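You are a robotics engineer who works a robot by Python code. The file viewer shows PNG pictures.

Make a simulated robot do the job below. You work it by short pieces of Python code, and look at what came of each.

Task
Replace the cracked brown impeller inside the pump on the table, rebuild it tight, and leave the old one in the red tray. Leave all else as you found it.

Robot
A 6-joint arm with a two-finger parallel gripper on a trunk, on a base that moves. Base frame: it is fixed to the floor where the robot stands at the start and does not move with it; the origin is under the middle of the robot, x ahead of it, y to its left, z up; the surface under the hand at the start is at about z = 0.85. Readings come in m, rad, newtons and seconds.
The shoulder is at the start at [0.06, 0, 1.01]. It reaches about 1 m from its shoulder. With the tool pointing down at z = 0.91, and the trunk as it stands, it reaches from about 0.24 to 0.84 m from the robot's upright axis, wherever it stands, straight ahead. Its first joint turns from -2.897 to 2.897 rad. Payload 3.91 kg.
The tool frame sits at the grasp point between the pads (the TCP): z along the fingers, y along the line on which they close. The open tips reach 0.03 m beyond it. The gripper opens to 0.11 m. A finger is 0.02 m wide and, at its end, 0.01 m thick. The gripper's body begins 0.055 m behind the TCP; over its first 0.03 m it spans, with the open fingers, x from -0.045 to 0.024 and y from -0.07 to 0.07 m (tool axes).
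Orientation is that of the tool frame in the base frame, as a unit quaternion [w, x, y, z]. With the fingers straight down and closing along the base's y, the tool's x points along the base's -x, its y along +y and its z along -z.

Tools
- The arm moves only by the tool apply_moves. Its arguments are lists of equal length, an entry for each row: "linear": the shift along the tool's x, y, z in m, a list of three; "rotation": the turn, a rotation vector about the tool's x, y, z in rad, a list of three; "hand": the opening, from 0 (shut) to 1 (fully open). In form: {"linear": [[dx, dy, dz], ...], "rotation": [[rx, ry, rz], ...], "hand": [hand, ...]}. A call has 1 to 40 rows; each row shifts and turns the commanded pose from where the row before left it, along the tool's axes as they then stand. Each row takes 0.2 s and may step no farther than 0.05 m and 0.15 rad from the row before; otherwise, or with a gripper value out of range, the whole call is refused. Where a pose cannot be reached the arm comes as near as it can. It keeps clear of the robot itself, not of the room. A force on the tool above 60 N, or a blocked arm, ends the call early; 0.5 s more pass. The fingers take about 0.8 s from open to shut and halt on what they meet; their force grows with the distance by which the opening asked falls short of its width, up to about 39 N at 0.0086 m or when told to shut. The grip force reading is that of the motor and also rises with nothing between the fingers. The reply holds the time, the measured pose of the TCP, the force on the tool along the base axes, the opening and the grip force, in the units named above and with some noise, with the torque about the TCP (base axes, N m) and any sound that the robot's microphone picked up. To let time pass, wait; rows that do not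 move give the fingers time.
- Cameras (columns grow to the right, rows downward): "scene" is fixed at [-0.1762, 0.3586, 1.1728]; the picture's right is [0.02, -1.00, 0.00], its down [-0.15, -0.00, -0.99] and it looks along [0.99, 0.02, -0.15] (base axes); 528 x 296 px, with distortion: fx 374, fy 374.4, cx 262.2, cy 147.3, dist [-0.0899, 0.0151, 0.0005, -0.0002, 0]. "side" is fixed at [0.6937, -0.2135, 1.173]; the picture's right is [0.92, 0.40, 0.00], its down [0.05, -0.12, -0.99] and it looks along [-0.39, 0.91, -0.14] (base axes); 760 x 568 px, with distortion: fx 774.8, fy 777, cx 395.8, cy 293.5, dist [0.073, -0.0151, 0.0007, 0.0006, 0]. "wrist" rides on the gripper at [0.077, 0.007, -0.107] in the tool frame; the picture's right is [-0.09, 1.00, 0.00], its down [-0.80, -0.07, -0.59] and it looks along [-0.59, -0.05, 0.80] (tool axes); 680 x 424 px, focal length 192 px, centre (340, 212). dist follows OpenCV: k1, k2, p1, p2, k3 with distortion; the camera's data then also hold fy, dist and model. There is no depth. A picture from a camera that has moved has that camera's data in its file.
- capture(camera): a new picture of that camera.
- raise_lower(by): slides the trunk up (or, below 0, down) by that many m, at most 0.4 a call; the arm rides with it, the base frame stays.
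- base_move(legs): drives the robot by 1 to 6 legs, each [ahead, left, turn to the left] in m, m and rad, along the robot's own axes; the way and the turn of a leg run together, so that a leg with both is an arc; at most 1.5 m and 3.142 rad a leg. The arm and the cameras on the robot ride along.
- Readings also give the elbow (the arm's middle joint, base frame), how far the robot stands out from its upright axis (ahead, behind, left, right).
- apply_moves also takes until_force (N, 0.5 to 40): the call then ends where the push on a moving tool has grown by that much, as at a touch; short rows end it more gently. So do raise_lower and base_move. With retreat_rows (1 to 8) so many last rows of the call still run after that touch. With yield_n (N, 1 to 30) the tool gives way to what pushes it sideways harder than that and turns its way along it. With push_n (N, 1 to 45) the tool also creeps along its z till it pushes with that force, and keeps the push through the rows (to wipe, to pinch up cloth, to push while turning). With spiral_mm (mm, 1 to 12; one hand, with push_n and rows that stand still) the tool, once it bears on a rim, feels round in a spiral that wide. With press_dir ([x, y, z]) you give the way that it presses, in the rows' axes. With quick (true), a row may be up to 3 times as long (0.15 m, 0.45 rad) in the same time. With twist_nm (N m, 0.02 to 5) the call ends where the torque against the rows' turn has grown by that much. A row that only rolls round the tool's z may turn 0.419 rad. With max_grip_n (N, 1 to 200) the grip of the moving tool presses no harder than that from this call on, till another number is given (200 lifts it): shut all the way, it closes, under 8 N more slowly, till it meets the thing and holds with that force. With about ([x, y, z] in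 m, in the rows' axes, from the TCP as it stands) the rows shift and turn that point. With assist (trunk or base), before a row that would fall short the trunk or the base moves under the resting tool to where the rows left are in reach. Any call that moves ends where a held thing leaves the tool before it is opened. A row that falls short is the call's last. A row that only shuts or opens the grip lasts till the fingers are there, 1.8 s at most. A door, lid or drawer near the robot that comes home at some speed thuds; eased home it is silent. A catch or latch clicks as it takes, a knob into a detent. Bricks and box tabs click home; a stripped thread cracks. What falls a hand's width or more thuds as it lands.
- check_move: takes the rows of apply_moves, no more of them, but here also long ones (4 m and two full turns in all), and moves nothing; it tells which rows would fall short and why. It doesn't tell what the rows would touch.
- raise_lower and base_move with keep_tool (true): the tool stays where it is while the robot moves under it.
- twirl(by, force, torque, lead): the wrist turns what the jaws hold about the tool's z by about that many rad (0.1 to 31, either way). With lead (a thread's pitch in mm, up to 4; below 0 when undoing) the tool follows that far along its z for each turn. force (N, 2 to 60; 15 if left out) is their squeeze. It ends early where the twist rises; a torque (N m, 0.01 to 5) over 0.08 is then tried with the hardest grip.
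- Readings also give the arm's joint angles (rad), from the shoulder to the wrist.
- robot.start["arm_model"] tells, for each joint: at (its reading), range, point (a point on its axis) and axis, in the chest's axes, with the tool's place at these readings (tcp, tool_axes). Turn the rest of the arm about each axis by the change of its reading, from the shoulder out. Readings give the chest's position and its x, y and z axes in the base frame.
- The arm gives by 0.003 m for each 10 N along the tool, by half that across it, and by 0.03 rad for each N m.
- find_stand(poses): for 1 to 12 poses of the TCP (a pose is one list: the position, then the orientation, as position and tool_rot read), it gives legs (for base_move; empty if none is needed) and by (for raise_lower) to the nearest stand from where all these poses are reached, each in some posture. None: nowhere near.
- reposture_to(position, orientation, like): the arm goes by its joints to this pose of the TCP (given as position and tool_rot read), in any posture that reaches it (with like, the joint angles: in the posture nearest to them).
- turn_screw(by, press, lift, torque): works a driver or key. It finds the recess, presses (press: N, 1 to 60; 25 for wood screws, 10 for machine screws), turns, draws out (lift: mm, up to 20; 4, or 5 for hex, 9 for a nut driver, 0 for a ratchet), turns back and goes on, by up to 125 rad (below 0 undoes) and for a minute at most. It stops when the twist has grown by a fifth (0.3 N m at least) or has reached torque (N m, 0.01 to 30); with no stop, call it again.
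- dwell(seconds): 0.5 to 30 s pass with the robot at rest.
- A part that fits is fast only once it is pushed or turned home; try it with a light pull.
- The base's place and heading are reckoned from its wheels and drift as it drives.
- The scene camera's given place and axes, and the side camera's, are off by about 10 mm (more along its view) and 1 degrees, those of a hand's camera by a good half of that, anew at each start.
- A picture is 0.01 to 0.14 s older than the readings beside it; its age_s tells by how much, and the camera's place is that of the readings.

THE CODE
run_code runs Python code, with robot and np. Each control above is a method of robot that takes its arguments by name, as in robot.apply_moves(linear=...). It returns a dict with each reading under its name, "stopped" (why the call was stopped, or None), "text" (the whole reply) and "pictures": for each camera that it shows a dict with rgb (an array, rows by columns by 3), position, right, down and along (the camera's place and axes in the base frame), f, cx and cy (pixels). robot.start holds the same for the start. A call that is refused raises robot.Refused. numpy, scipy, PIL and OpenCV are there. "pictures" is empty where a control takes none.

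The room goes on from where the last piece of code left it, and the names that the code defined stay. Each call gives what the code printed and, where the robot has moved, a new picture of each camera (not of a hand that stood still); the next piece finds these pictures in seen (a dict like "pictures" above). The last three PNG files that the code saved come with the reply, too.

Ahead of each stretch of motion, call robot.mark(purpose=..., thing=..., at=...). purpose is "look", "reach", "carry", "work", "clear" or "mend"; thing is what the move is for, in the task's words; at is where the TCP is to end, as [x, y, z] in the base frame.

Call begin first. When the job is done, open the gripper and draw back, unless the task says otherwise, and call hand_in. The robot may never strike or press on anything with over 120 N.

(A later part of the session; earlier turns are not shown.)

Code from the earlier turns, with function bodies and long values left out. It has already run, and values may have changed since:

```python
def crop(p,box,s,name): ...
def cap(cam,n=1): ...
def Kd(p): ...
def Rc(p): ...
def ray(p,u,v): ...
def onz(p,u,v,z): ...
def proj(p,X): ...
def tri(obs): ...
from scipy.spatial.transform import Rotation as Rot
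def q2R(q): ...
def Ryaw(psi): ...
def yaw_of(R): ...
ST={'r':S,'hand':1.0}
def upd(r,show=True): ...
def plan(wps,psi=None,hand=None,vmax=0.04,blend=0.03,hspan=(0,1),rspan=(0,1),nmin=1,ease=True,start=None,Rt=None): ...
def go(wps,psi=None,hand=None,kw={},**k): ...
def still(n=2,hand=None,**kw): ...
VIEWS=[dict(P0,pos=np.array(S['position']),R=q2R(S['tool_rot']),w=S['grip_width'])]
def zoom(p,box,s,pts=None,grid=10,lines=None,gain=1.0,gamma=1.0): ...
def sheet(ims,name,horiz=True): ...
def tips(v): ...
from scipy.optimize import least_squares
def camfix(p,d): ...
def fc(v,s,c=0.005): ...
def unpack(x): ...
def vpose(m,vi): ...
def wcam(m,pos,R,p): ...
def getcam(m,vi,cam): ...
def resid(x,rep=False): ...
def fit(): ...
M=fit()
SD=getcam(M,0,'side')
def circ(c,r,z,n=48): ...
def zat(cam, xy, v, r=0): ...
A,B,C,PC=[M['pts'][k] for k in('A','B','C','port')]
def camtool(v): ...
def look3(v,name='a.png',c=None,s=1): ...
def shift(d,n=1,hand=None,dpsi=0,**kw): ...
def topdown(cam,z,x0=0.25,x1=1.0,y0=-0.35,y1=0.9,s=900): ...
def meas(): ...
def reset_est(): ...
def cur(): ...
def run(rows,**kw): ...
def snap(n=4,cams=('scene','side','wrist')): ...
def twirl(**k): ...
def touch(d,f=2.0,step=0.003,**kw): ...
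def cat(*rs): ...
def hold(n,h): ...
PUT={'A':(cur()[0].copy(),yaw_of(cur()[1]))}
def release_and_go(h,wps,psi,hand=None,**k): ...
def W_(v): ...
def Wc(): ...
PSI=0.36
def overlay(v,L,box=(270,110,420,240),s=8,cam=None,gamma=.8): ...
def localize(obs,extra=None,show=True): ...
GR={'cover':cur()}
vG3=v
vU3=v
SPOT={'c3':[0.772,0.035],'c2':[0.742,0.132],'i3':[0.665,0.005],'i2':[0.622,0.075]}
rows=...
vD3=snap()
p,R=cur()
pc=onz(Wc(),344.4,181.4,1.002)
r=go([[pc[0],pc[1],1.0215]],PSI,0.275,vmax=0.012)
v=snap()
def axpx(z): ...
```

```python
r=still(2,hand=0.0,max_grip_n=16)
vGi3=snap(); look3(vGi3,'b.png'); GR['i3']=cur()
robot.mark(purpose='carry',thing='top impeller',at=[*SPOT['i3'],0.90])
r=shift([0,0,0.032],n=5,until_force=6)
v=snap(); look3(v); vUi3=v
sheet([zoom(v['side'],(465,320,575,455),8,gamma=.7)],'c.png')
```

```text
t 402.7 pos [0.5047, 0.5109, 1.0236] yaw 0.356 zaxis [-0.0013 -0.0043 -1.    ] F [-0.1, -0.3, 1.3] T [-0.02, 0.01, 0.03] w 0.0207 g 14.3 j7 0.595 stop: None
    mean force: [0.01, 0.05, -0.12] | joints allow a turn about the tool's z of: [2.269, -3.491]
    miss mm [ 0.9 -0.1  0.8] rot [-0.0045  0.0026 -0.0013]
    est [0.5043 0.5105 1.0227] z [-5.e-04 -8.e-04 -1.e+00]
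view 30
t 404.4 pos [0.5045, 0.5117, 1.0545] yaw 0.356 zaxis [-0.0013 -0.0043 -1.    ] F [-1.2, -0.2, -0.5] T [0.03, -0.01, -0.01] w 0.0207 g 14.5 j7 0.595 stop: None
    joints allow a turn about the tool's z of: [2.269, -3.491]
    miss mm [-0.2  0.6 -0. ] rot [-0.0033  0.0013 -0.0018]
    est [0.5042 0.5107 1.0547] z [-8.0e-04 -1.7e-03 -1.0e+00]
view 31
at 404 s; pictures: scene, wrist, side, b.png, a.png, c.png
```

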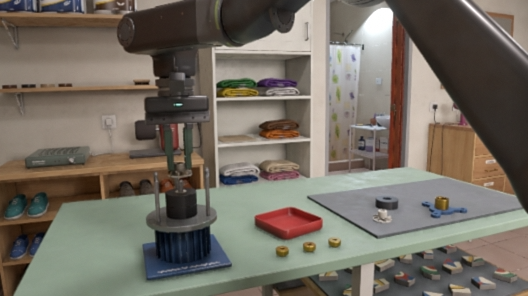

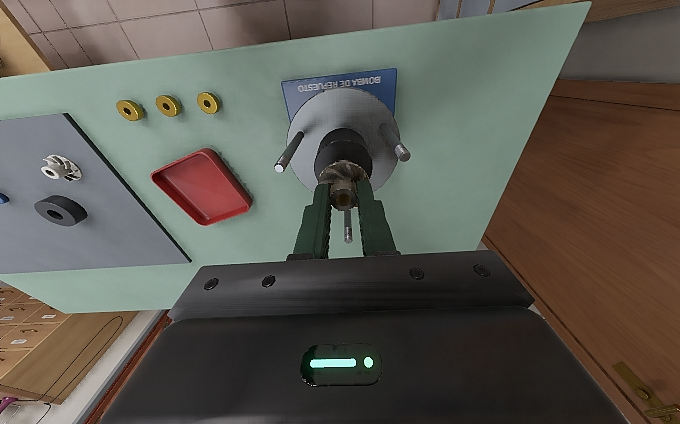

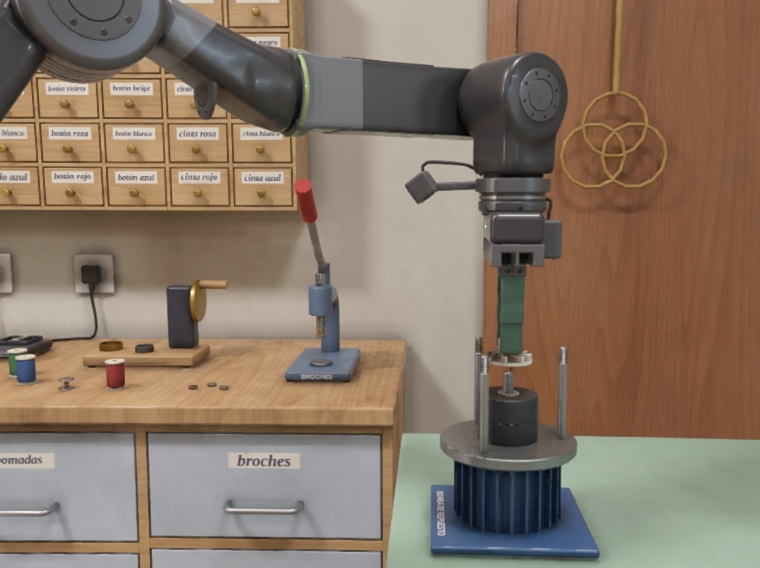

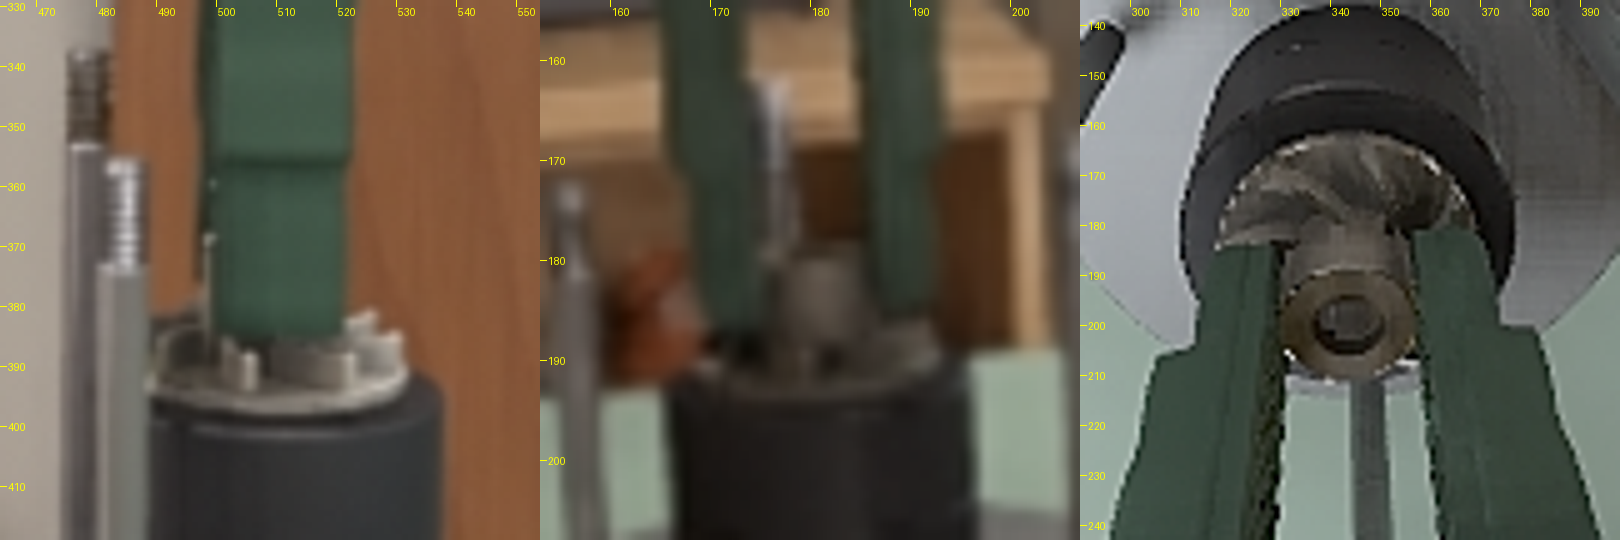

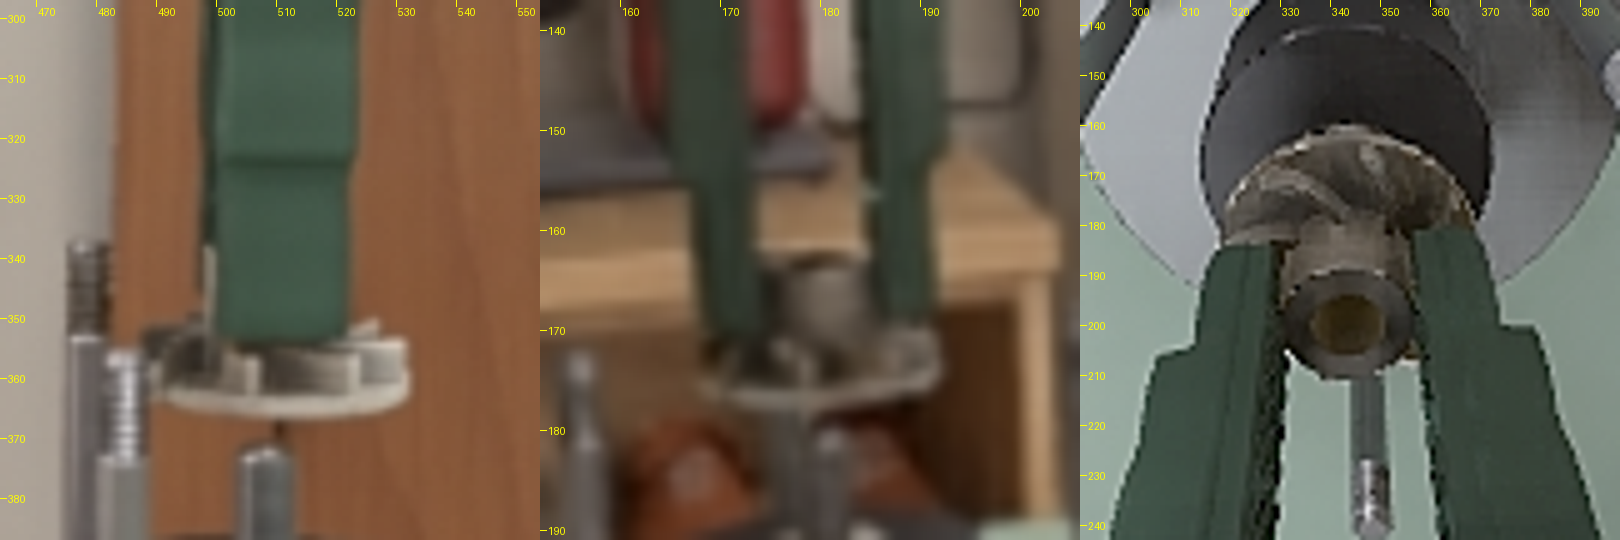

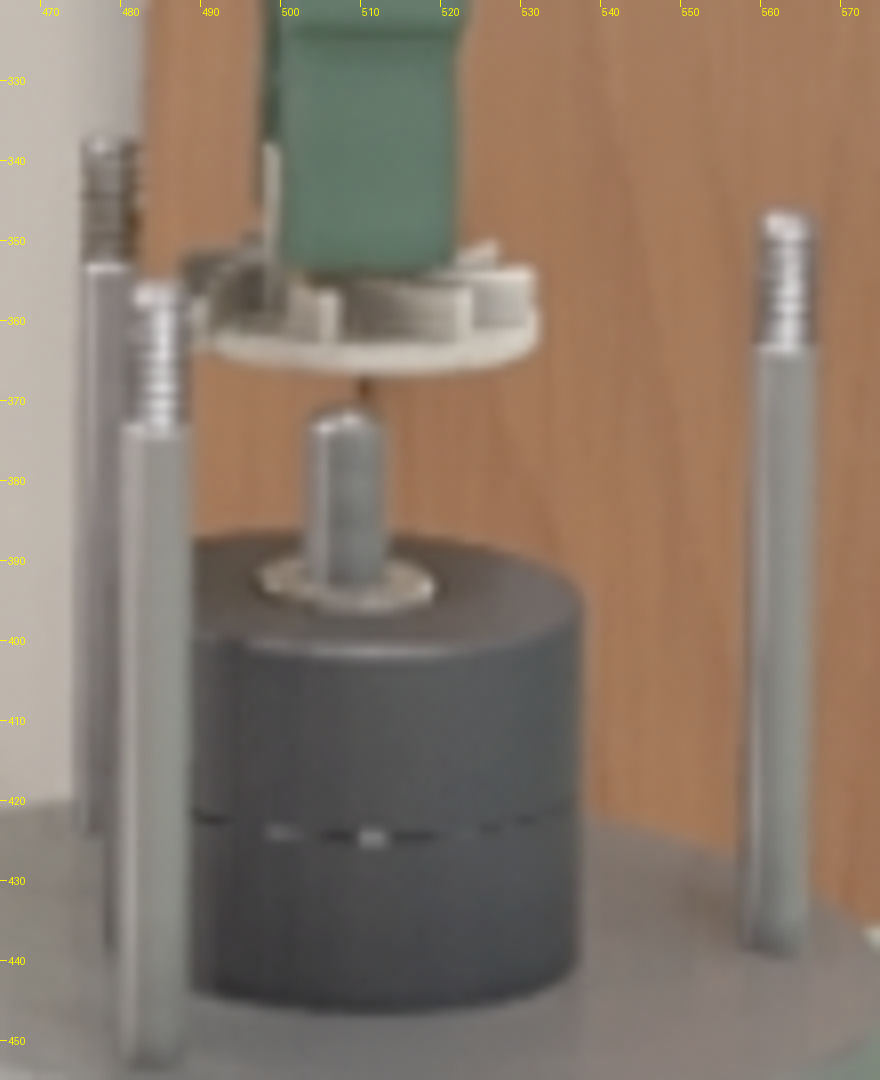

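```python
def stow(key,zt,thing,via=([0.60,0.34,1.08],),top=1.095,ztop=0.99,f=2.0):
    p,R=cur(); s=SPOT[key]
    robot.mark(purpose='carry',thing=thing,at=[*s,zt])
    rows=plan([[p[0],p[1],top],*via,[*s,ztop],[*s,zt+0.009]],PSI,vmax=0.045,blend=[0.02]+[0.08]*len(via)+[0.06])
    ck=robot.check_move(**rows)['text']; assert 'every row' in ck,ck
    r=run(rows); assert not r['stopped']
    r=touch(0.017,f)
    assert r['stopped'] and abs(cur()[0][2]-zt)<0.004
    PUT[key]=(cur()[0].copy(),yaw_of(cur()[1])); VD[key]=snap(); look3(VD[key],'b.png')
VD={'c3':vD3}
def back_to_pump(h0,h1,z,thing,zt,via=([0.58,0.37,1.09],),zup=0.99):
    p,R=cur()
    robot.mark(purpose='reach',thing=thing,at=[PC[0],PC[1],zt])
    r=release_and_go(h0,[[p[0],p[1],zup],*via,[PC[0],PC[1],1.09],[PC[0],PC[1],z]],PSI,hand=h1,vmax=0.048,blend=[0.05]+[0.1]*len(via)+[0.022],hspan=(0.15,0.7))
    return snap()
stow('i3',0.900,'top impeller')
v=back_to_pump(0.29,0.61,1.05,'second stage casing',0.9935)
sheet([overlay(v,[circ(PC,.0287,0.9797),circ(PC,.0105,0.980)]+[circ(n,.0035,1.0257) for n in(A,B,C)],box=(260,115,430,260))],'a.png')
```

```text
t 408.5 pos [0.6659, 0.0064, 0.906] yaw 0.358 zaxis [-0.0023  0.0016 -1.    ] F [0.4, 0.6, -1.1] T [-0.01, 0.0, -0.03] w 0.0207 g 14.6 j7 -0.241 stop: None
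    joints allow a turn about the tool's z of: [3.142, -2.618]
    miss mm [ 1.6  0.4 -2.6] rot [ 0.0023  0.0031 -0.0017]
    est [0.6661 0.0053 0.9073] z [-8.e-04  6.e-04 -1.e+00]
t 409.9 pos [0.6661, 0.0063, 0.9] yaw 0.358 zaxis [-0.0046  0.0032 -1.    ] F [0.2, 0.2, -1.1] T [0.01, -0.02, 0.01] w 0.0207 g 14.5 j7 -0.241 stop: stopped in row 4: the force on the tool changed by as much as was asked; the commanded pose now lies on the row's line, as far along as the tool got
    joints allow a turn about the tool's z of: [3.142, -2.618] | stopped in row 4: the force on the tool changed by as much as was asked; the commanded pose now lies on the row's line, as far along as the tool got
    est [0.6657 0.0062 0.8994] z [-0.0041  0.0023 -1.    ]
view 32
t 414.8 pos [0.5011, 0.5087, 1.0514] yaw 0.362 zaxis [ 0.0023 -0.0016 -1.    ] F [0.1, 0.3, 0.2] T [-0.03, 0.0, 0.0] w 0.0674 g 0.1 j7 0.593 stop: None
    joints allow a turn about the tool's z of: [2.269, -3.491]
    miss mm [-2.8 -2.2  0.6] rot [ 0.0001 -0.0032  0.0032]
    est [0.5014 0.5093 1.0504] z [ 1.6e-03  1.0e-04 -1.0e+00]
view 33
at 415 s; pictures: scene, wrist, side, b.png, a.png
```

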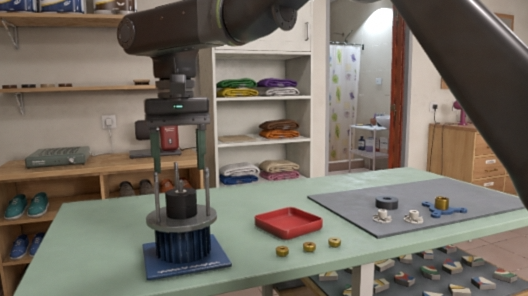

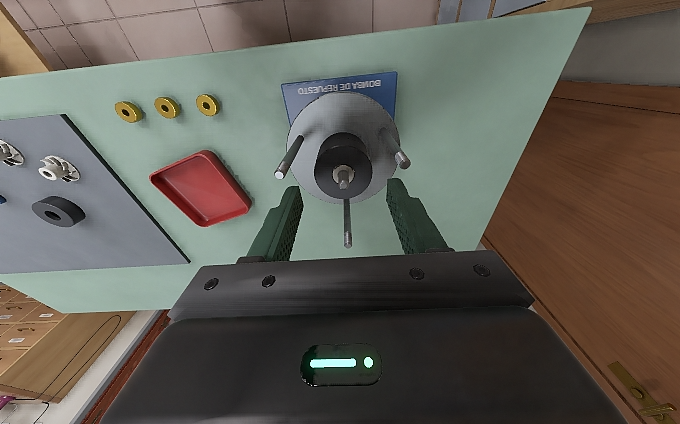

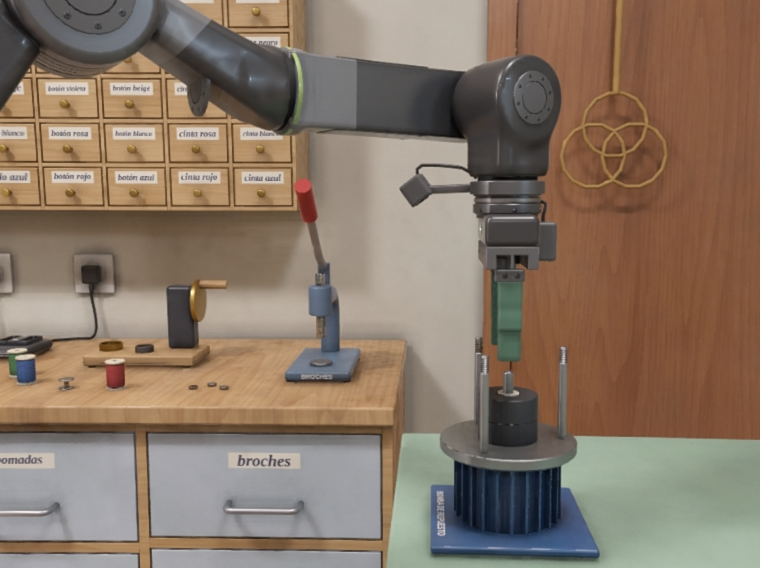

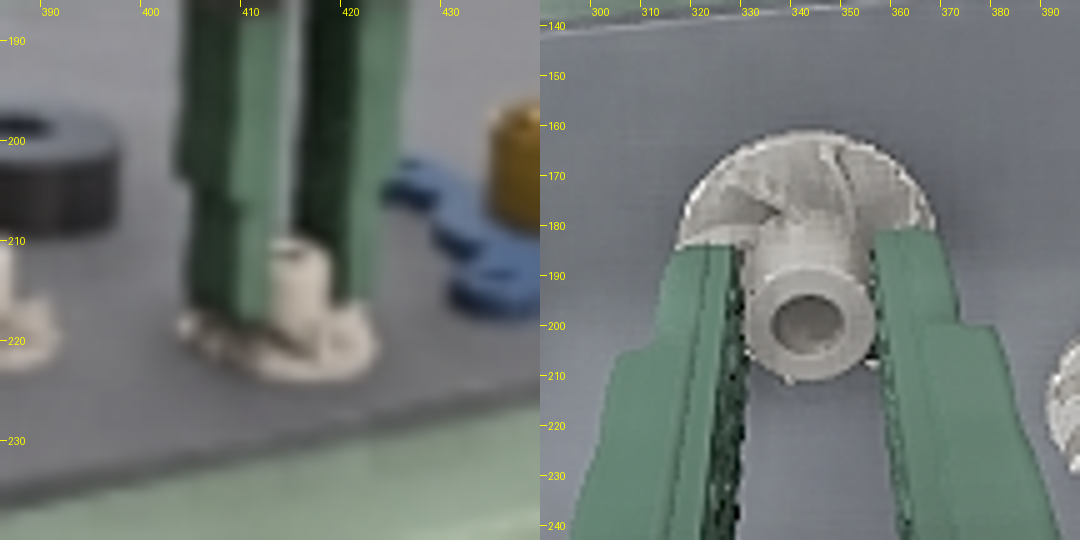

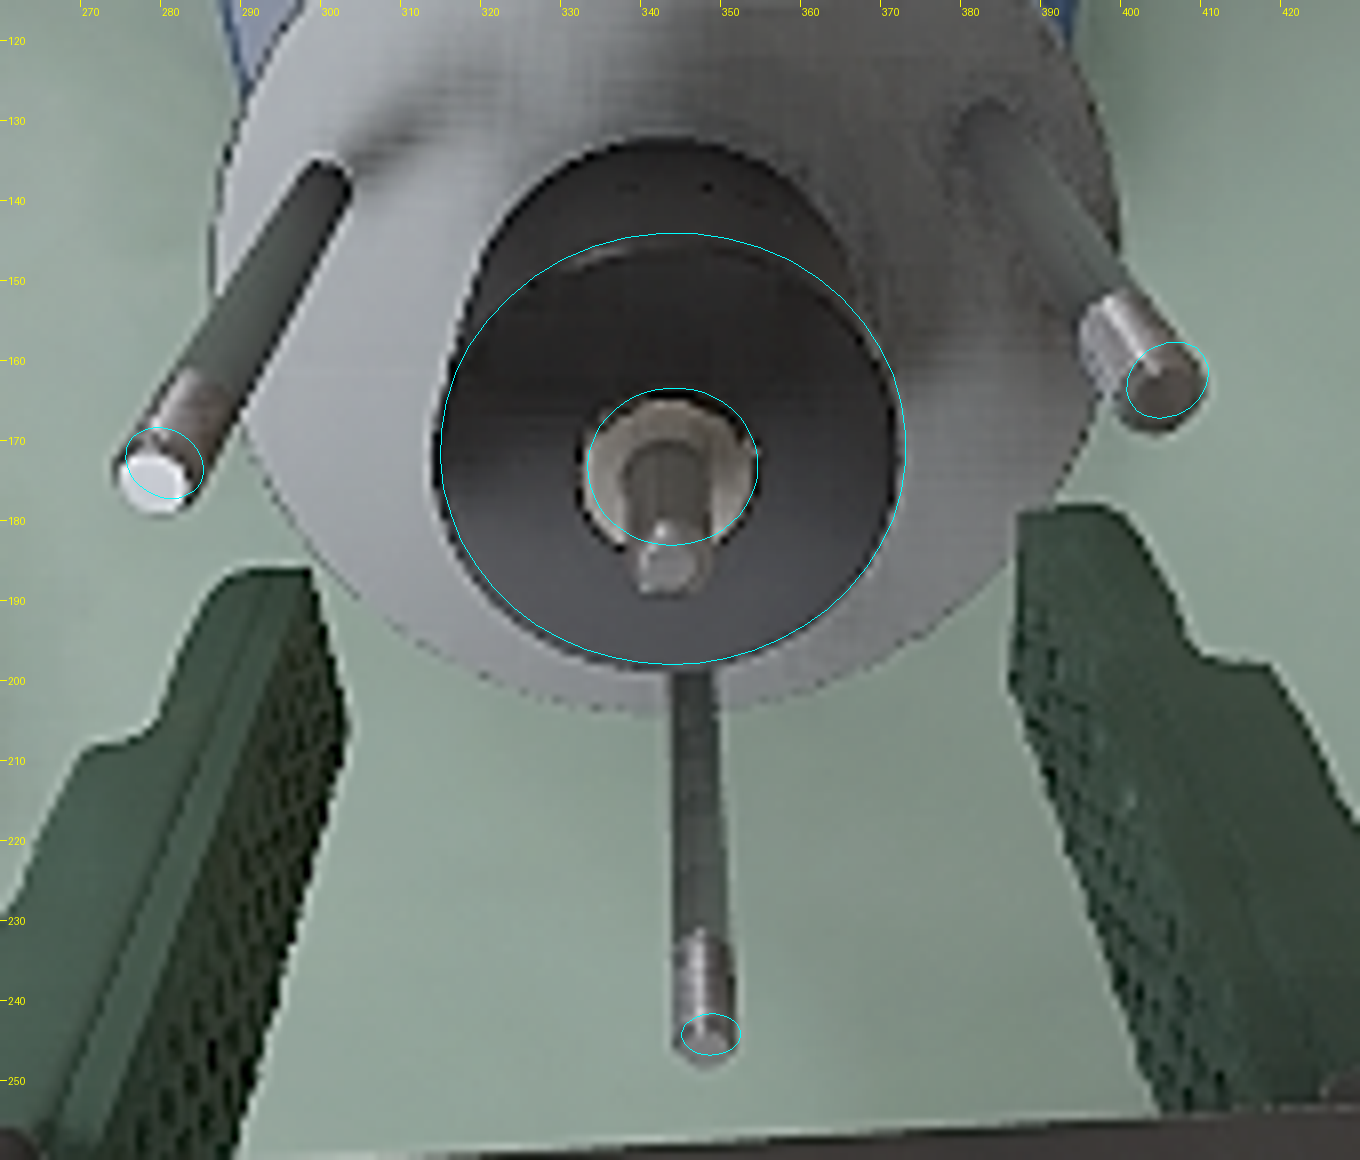

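```python
from scipy.ndimage import map_coordinates
def green(im):
    a=im.astype(float)+8; return (a[...,1]-a[...,0])/(a[...,1]+a[...,0])
def edge1(prof,xs,inside):
    # half-way crossing going from inside (start) to outside
    hi=np.median(prof[:len(prof)//5]); lo=np.median(prof[-len(prof)//5:]); t=(hi+lo)/2
    if hi-lo<0.03: return np.nan
    k=np.where(prof<t)[0]; k=k[k>0]
    if not len(k): return np.nan
    k=k[0]; return xs[k-1]+(xs[k]-xs[k-1])*(prof[k-1]-t)/(prof[k-1]-prof[k])
def fpts(pos,R,w):
    y=-(w/2+0.0105); return np.array([pos+R@np.array([-0.0105,y+0.001,0.022]),pos+R@np.array([0,y,0.03])])
def finger_px(v,pos,R):
    a=v['side']['rgb'].astype(float); G=(a[...,1]-a[...,0])/60.
    e,b=proj(SD,fpts(pos,R,v['w']))
    xs=np.arange(-8,6,.25)
    pr=np.mean([map_coordinates(G,[np.full_like(xs,e[1]+dy-.5),e[0]+xs-.5],order=1) for dy in range(-4,5)],0)
    pb=np.mean([map_coordinates(G,[b[1]+xs-.5,np.full_like(xs,b[0]+dx-.5)],order=1) for dx in range(-6,7)],0)
    return e[0]+edge1(pr,xs,1),b[1]+edge1(pb,xs,1),e[0],b[1]
D=[]
for i,vv in enumerate(VIEWS):
    if abs(yaw_of(vv['R'])-0.33)<0.1 and np.linalg.norm(vv['pos'][:2]-PC[:2])<0.07:
        u,w,u0,w0=finger_px(vv,vv['pos'],vv['R']); print(i,vv['pos'].round(4),'du %.2f dv %.2f'%(u-u0,w-w0)); D.append((u-u0,w-w0))
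print(np.nanmean(D,0),np.nanstd(D,0))
```

```text
1 [0.4919 0.4668 1.0902] du 0.77 dv -0.38
2 [0.4968 0.4585 1.0439] du -1.08 dv 0.48
3 [0.4936 0.4596 1.0427] du 1.13 dv 1.38
18 [0.5035 0.5106 1.0804] du -0.49 dv 0.28
19 [0.5013 0.5091 1.0466] du 0.24 dv 1.23
20 [0.5018 0.5095 1.0465] du -0.27 dv 0.45
21 [0.5029 0.5085 1.0911] du -0.22 dv -0.11
23 [0.5042 0.5095 1.0619] du 0.21 dv -0.28
24 [0.5018 0.5091 1.0167] du -0.30 dv 0.97
25 [0.5039 0.5102 1.0163] du -0.88 dv 0.28
26 [0.5043 0.5121 1.0461] du -0.41 dv 1.67
28 [0.5041 0.5091 1.0512] du 0.00 dv 0.09
29 [0.5054 0.5104 1.0239] du -1.42 dv 0.71
30 [0.5049 0.5104 1.0233] du -1.26 dv 0.36
31 [0.5041 0.5111 1.0547] du -0.40 dv 1.89
33 [0.5004 0.5085 1.0506] du -0.46 dv -0.33
[-0.30306802  0.54252452] [0.66270755 0.68805532]
at 415 s; pictures: none, as the robot has not moved
```

```python
def localize(obs={},extra=None,side=True,show=True,v=None):
    v=VIEWS[-1] if v is None else v
    p,R=cur(); pts=dict(A=A,B=B,C=C); pts.update(extra or {})
    def pose(x): return p+x[:3],Rot.from_rotvec(x[3:]).as_matrix()@R
    if side: fu,fv,_,_=finger_px(v,p,R); side=np.isfinite(fu+fv)
    def f(x):
        W=wcam(M,*pose(x),v['wrist']); o=[(proj(W,pts[k])[0]-uv)/0.35 for k,uv in obs.items()]
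        if side:
            e,b=proj(SD,fpts(*pose(x),v['w'])); o.append(np.array([e[0]-0.1-fu,b[1]+0.3-fv])/0.35)
        return np.r_[np.concatenate(o),x[:2]/.002,x[2]/.0015,x[3:]/.003]
    s=least_squares(f,np.zeros(6),x_scale=.001)
    if show: print('loc shift mm',(s.x[:3]*1e3).round(1),'rot',s.x[3:].round(4),'res',(s.fun[:-6]*.35).round(1),'->',pose(s.x)[0].round(4))
    return pose(s.x)
ST['est']=localize(dict(A=(279.3,175.2),B=(405.4,164.2),C=(348.2,245.6)))
print(onz(Wc(),343.3,185.6,1.001))
r=go([[PC[0],PC[1],0.9930]],PSI,0.60,vmax=0.018)
v=snap(); look3(v); ST['est']=localize(); print(axpx(cur()[0][2]-0.980),axpx(cur()[0][2]-1.001))
```

```text
loc shift mm [-1.4  0.3 -0.2] rot [-0.0012 -0.0009 -0.0015] res [ 0.6 -0.5 -0.7  0.2  0.  -0.2 -0.1  0.8] -> [0.4999 0.5096 1.0502]
[0.50376352 0.51057658 1.001     ]
t 416.3 pos [0.506, 0.5116, 0.9945] yaw 0.362 zaxis [ 0.0023 -0.0016 -1.    ] F [0.0, 0.1, -0.2] T [0.04, 0.0, -0.01] w 0.0674 g 0.0 j7 0.59 stop: None
    joints allow a turn about the tool's z of: [2.269, -3.491]
    miss mm [2.  0.4 1.6] rot [-0.0002 -0.0034  0.0028]
    est [0.504  0.5109 0.9937] z [ 1.1e-03 -1.0e-04 -1.0e+00]
view 34
loc shift mm [0.7 0.9 1.3] rot [-0.0002 -0.0001  0.0001] res [-0.   0.1] -> [0.5047 0.5118 0.995 ]
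[343.8 203. ] [344.1 220.6]
at 416 s; pictures: scene, wrist, side, a.png
```

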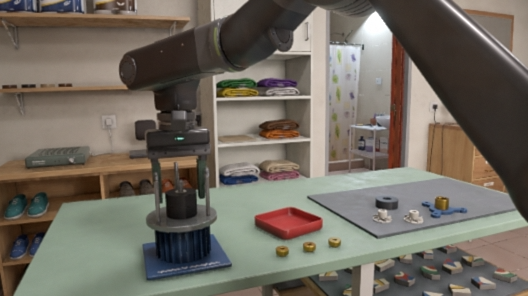

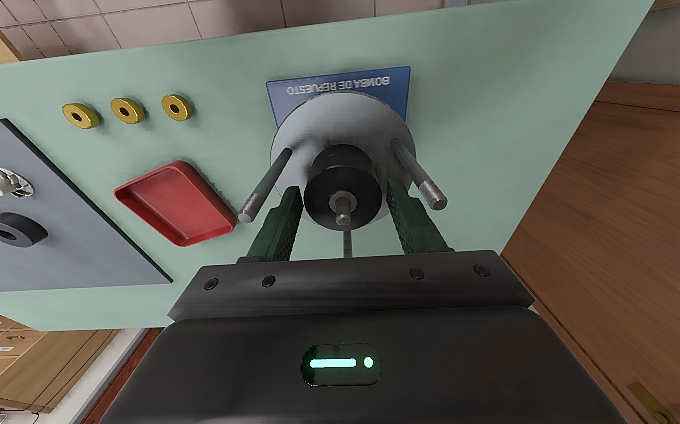

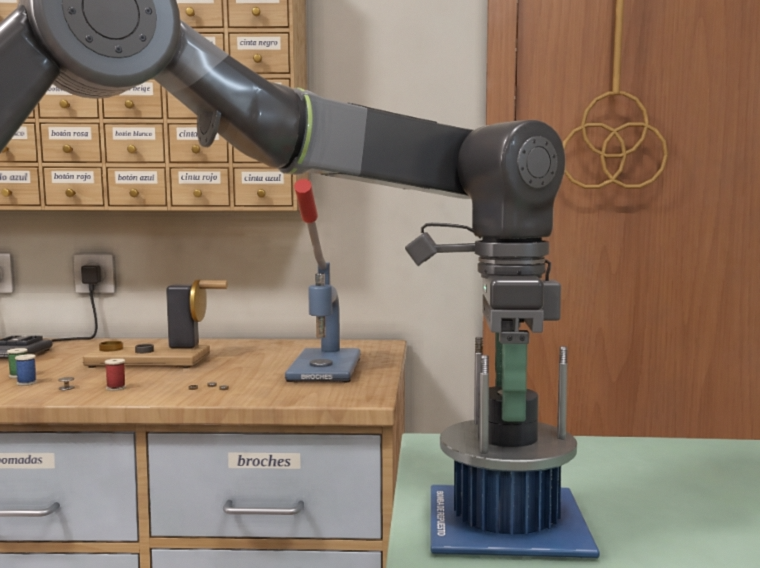

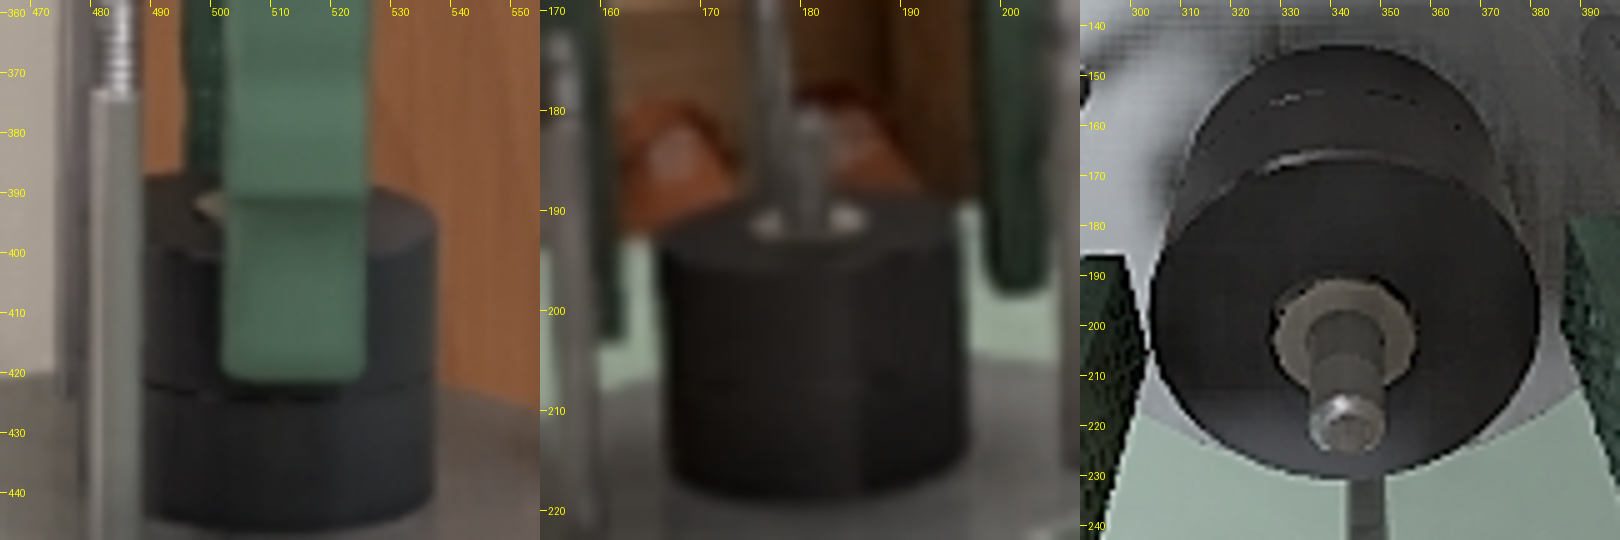

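```python
r=run(dict(linear=[[0.0006,-0.0005,0.0007],[0,0,0],[0,0,0]],rotation=[[0,0,0]]*3,hand=[0.57,0,0]),max_grip_n=20)
VG={'c3':vG3,'i3':vGi3}; VU={'c3':vU3,'i3':vUi3}
VG['c2']=snap(); look3(VG['c2'],'b.png'); GR['c2']=cur()
robot.mark(purpose='carry',thing='second stage casing',at=[*SPOT['c2'],0.894])
r=shift([0,0,0.05],n=7,until_force=8)
v=snap(); look3(v); VU['c2']=v
sheet([zoom(v['side'],(465,320,575,455),8,gamma=.7)],'c.png')
```

```text
t 417.6 pos [0.5048, 0.5114, 0.994] yaw 0.362 zaxis [-0.0043  0.0012 -1.    ] F [-0.6, 0.2, 0.8] T [0.02, 0.0, -0.02] w 0.0575 g 18.4 j7 0.588 stop: None
    mean force: [-0.38, -0.12, 0.07] | joints allow a turn about the tool's z of: [2.269, -3.491]
    miss mm [ 0.1 -0.4 -0.6] rot [0.0025 0.0033 0.0015]
    est [0.5043 0.511  0.9941] z [ 4.e-04  4.e-04 -1.e+00]
view 35
t 420.0 pos [0.5037, 0.5113, 1.0428] yaw 0.360 zaxis [-0.0023  0.0016 -1.    ] F [0.4, 0.0, 0.3] T [-0.02, 0.02, -0.01] w 0.0575 g 17.9 j7 0.588 stop: None
    joints allow a turn about the tool's z of: [2.269, -3.491]
    miss mm [ 0.1 -0.7 -1.7] rot [ 0.0024  0.001  -0.0005]
    est [0.5044 0.5109 1.0437] z [ 2.e-04  1.e-03 -1.e+00]
view 36
at 420 s; pictures: scene, wrist, side, b.png, a.png, c.png
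```

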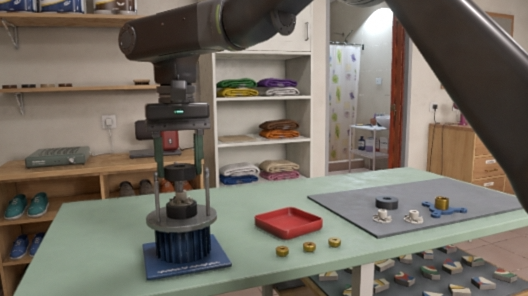

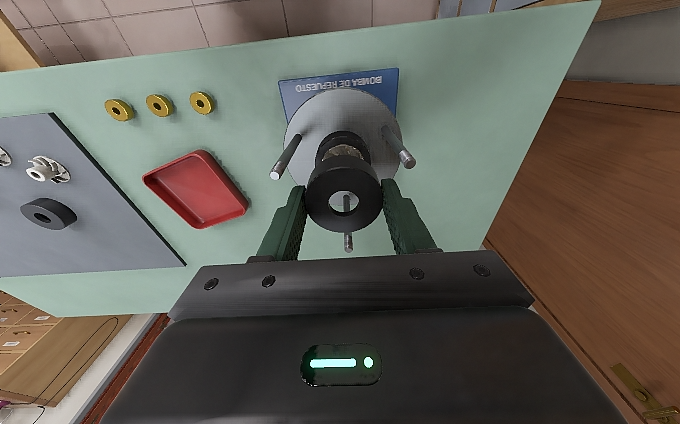

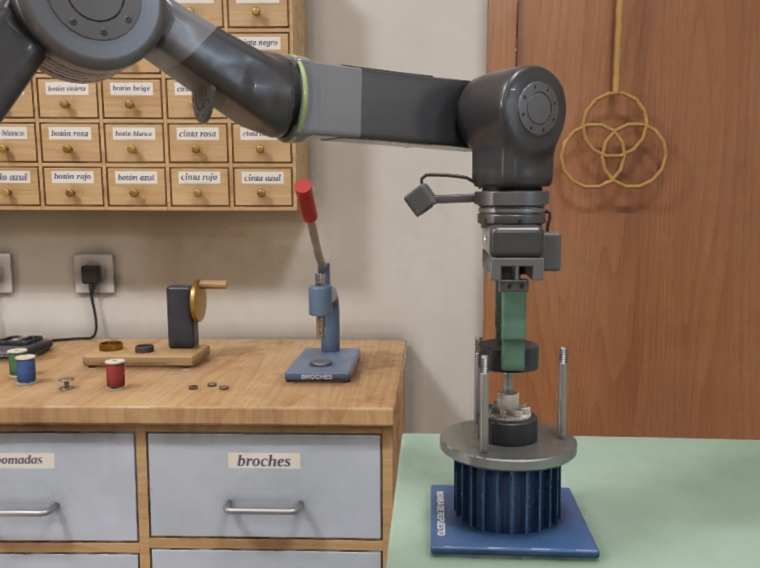

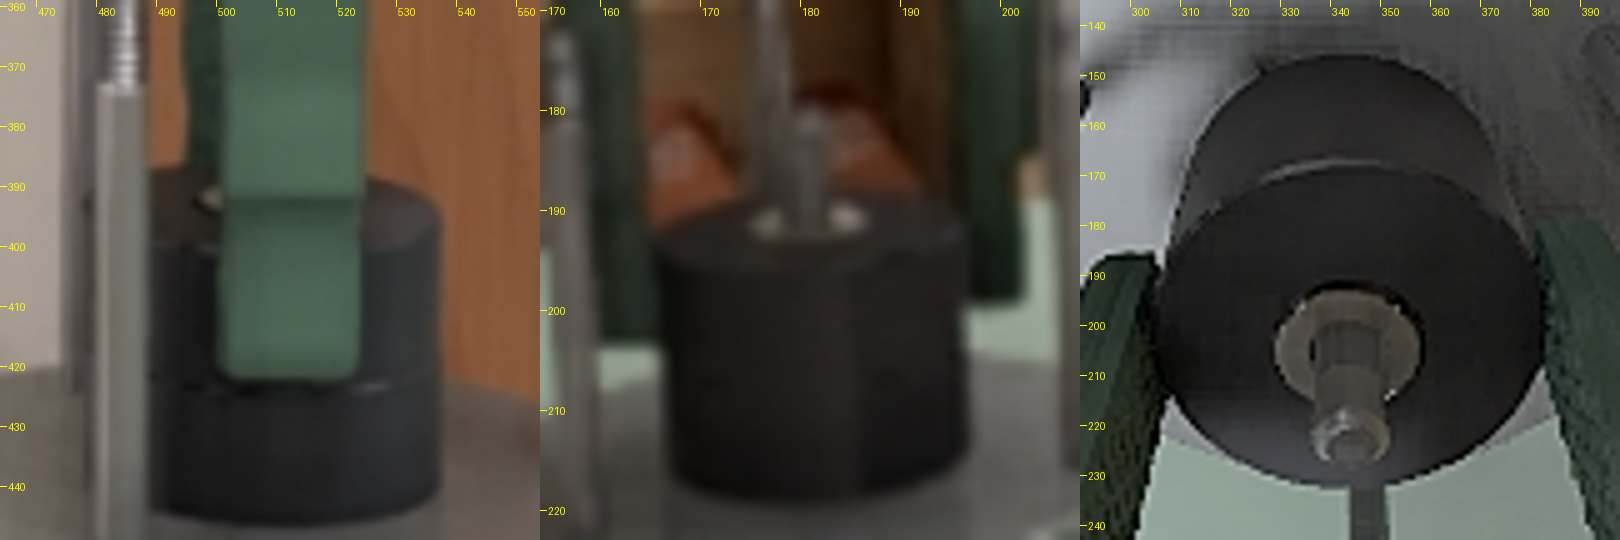

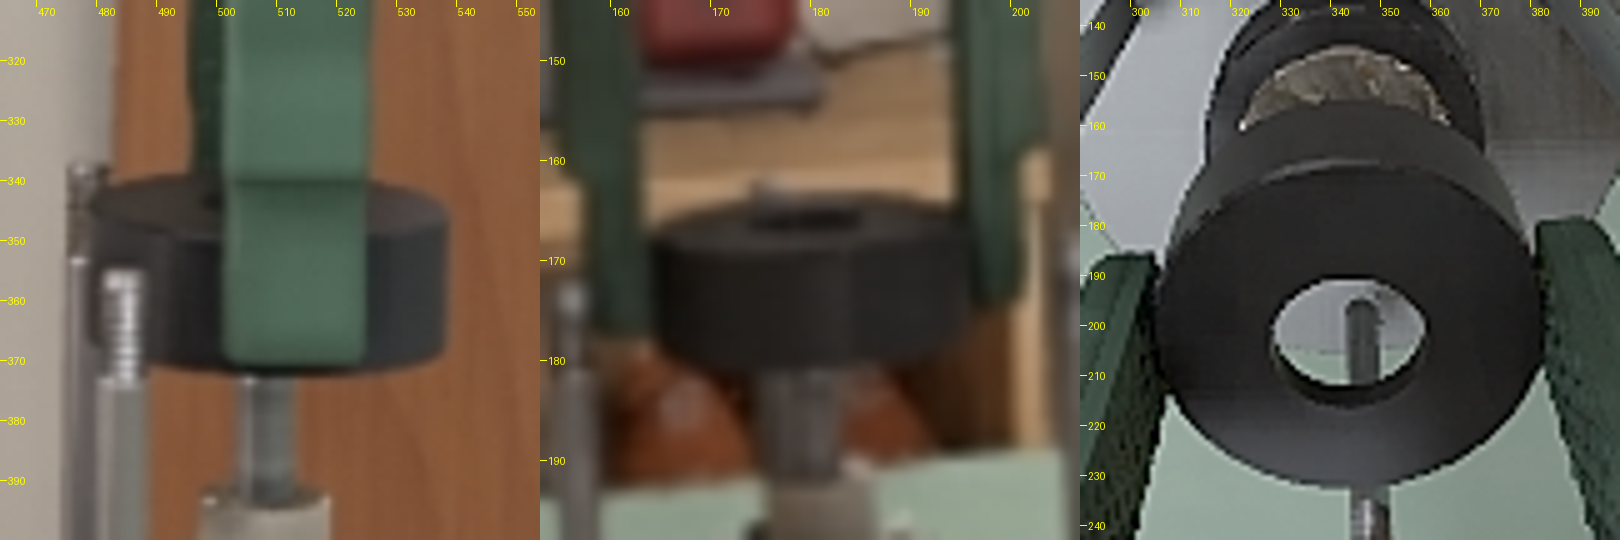

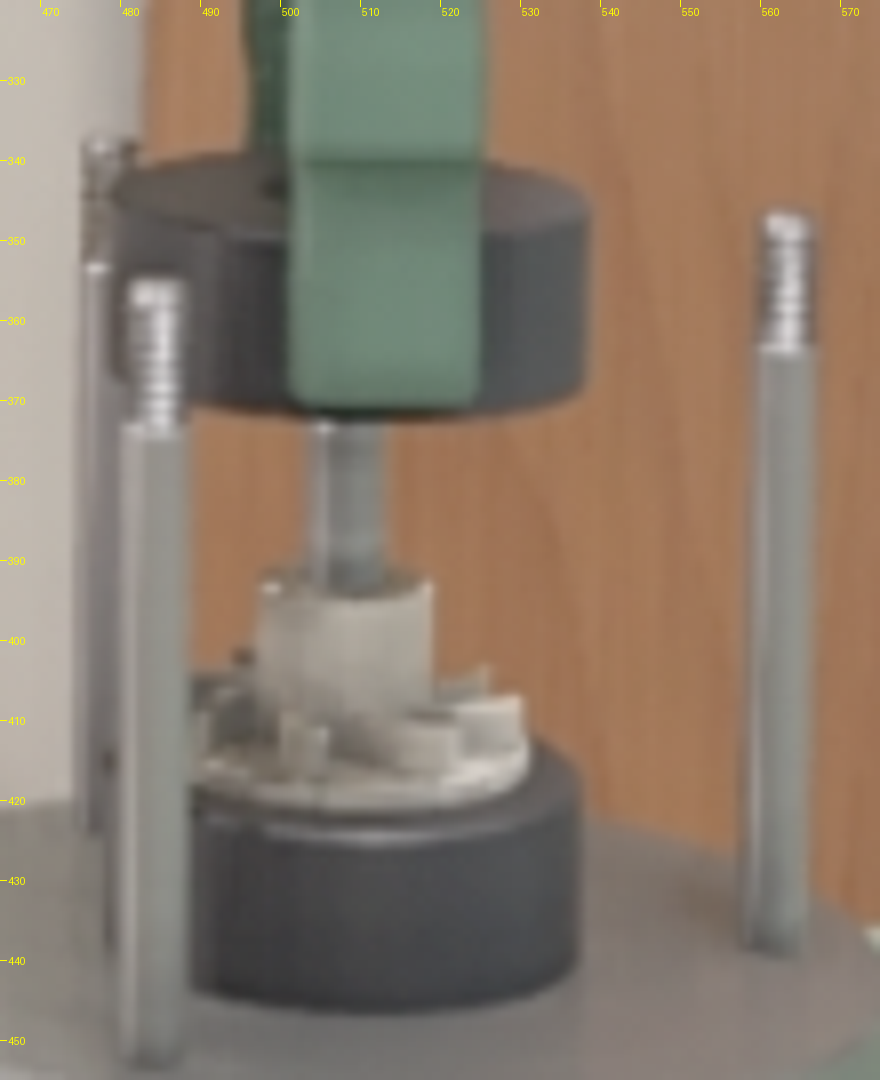

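```python
stow('c2',0.8935,'second stage casing',via=([0.60,0.36,1.08],))
v=back_to_pump(0.62,0.29,1.045,'second impeller',1.0005)
sheet([overlay(v,[circ(PC,.0215,0.961),circ(PC,.0035,1.001)]+[circ(n,.0035,1.0257) for n in(A,B,C)],box=(260,115,430,260))],'a.png')
```

```text
t 423.7 pos [0.7402, 0.1322, 0.9002] yaw 0.360 zaxis [-0.0023  0.0016 -1.    ] F [0.5, 1.5, -0.1] T [0.04, 0.01, -0.03] w 0.0575 g 18.4 j7 -0.079 stop: None
    joints allow a turn about the tool's z of: [2.967, -2.793]
    miss mm [-1.4  0.1 -2.9] rot [0.0034 0.0014 0.0011]
    est [0.741  0.1321 0.9006] z [-4.e-04  8.e-04 -1.e+00]
t 425.1 pos [0.7406, 0.1321, 0.8928] yaw 0.360 zaxis [-0.0023  0.0016 -1.    ] F [0.2, 0.4, -0.3] T [0.03, 0.0, -0.05] w 0.0575 g 18.1 j7 -0.079 stop: stopped in row 4: the force on the tool changed by as much as was asked; the commanded pose now lies on the row's line, as far along as the tool got
    joints allow a turn about the tool's z of: [2.967, -2.793] | stopped in row 4: the force on the tool changed by as much as was asked; the commanded pose now lies on the row's line, as far along as the tool got
    est [0.7406 0.1319 0.8928] z [-0.0011  0.0026 -1.    ]
view 37
t 429.1 pos [0.5062, 0.5096, 1.0453] yaw 0.358 zaxis [-0.0011  0.0059 -1.    ] F [0.8, 0.2, -0.2] T [-0.05, -0.04, 0.0] w 0.0314 g 0.0 j7 0.592 stop: None
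    joints allow a turn about the tool's z of: [2.269, -3.491]
    miss mm [ 2.4 -0.9  0.3] rot [ 0.0054  0.0005 -0.0016]
    est [0.5048 0.5101 1.0452] z [-2.0e-04  2.7e-03 -1.0e+00]
view 38
at 429 s; pictures: scene, wrist, side, b.png, a.png
```

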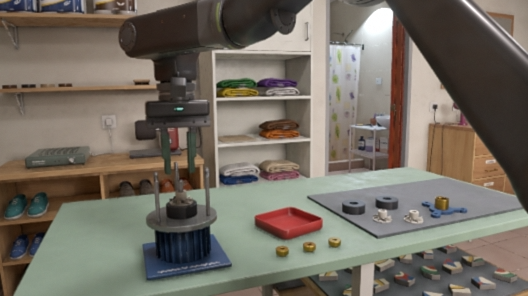

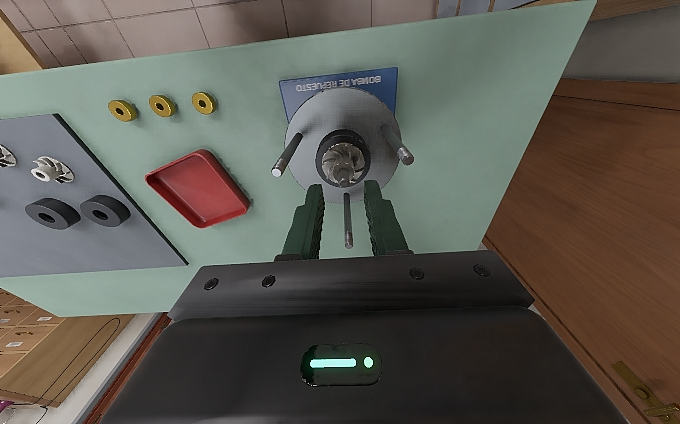

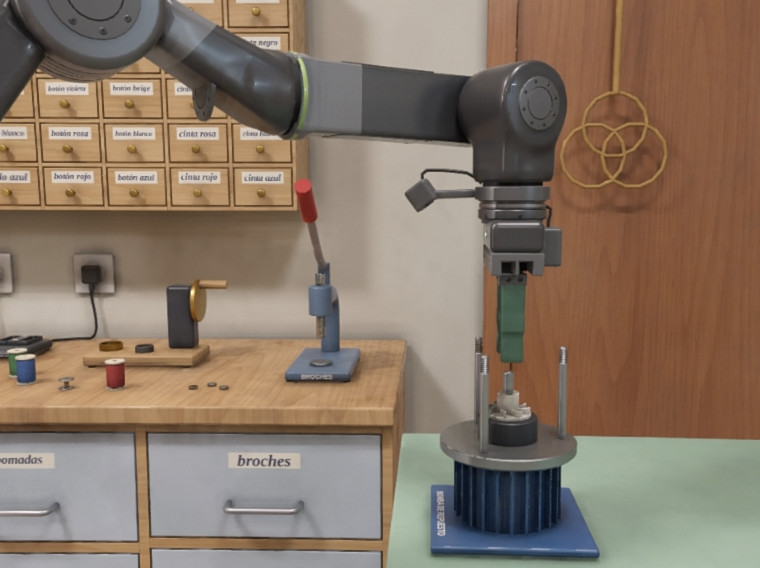

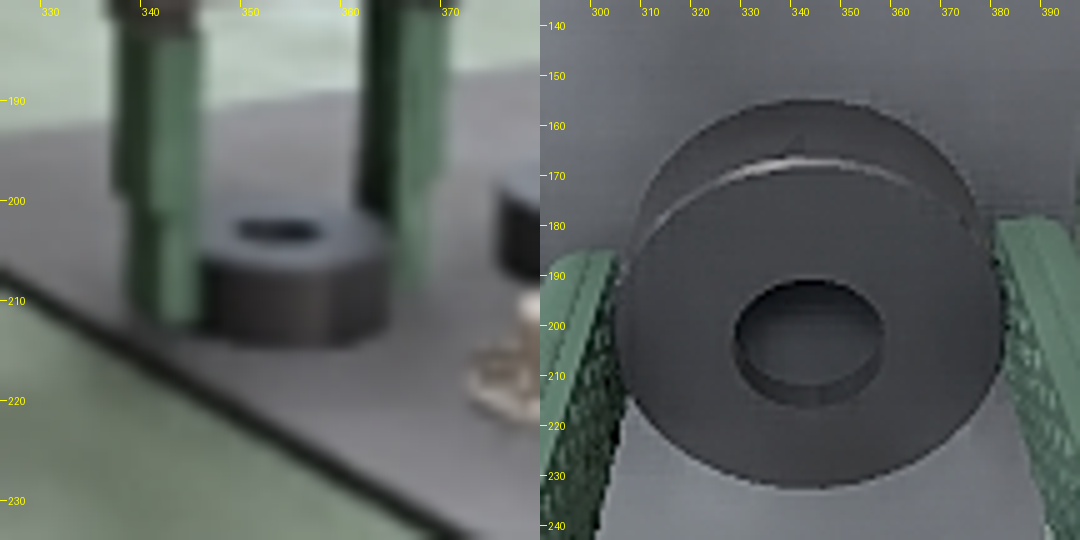

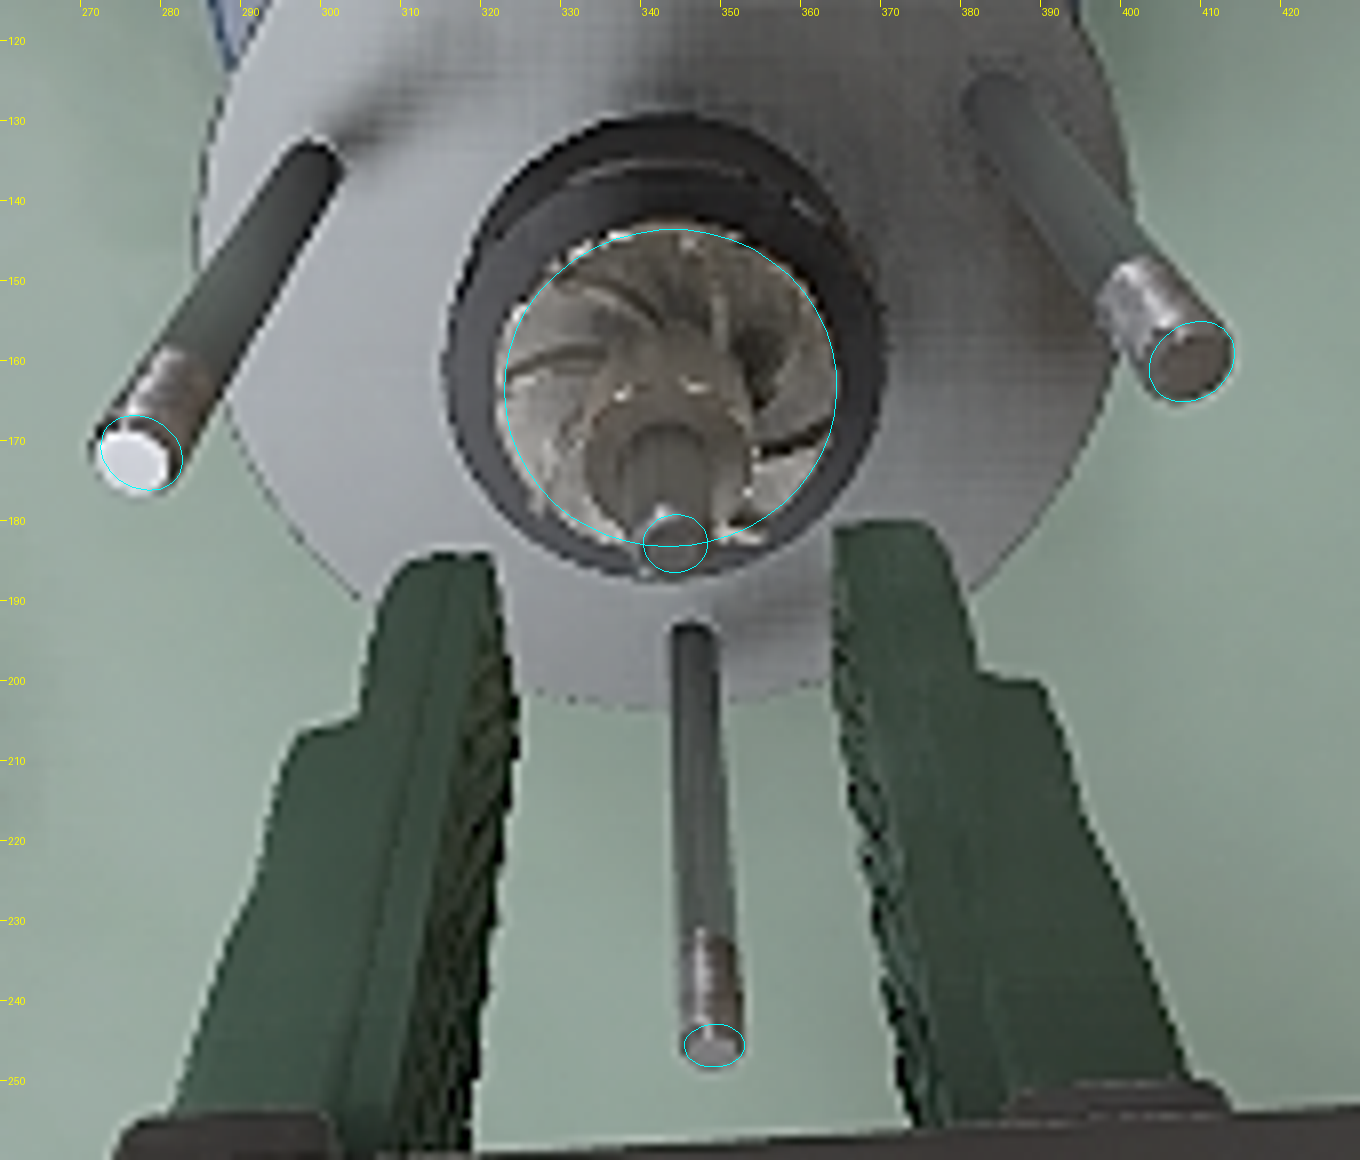

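```python
ST['est']=localize(dict(A=(277,172.3),B=(408.8,160.6),C=(348.9,245.9)))
r=go([[PC[0],PC[1],0.9998]],PSI,0.275,vmax=0.016)
v=snap(); look3(v); ST['est']=localize(); print(axpx(cur()[0][2]-0.980),axpx(cur()[0][2]-1.001))
```

```text
loc shift mm [-0.5  0.2  0.2] rot [-0.0003 -0.0008 -0.0007] res [ 0.5 -0.2 -0.6  0.1  0.1 -0.1  0.2  0.5] -> [0.5043 0.5104 1.0454]
t 430.6 pos [0.5022, 0.5121, 0.9999] yaw 0.358 zaxis [ 2.e-03  4.e-04 -1.e+00] F [0.1, -0.5, 0.2] T [0.0, 0.02, 0.0] w 0.0302 g 0.0 j7 0.595 stop: None
    joints allow a turn about the tool's z of: [2.269, -3.491]
    miss mm [-0.1  0.   0.1] rot [ 0.001  -0.0032 -0.0011]
    est [0.5032 0.5108 0.9999] z [ 1.1e-03  3.0e-04 -1.0e+00]
view 39
loc shift mm [0.3 0.3 0.4] rot [-0. -0.  0.] res [-0.  0.] -> [0.5035 0.5111 1.0002]
[343.7 199.2] [344.1 215.7]
at 431 s; pictures: scene, wrist, side, a.png
```

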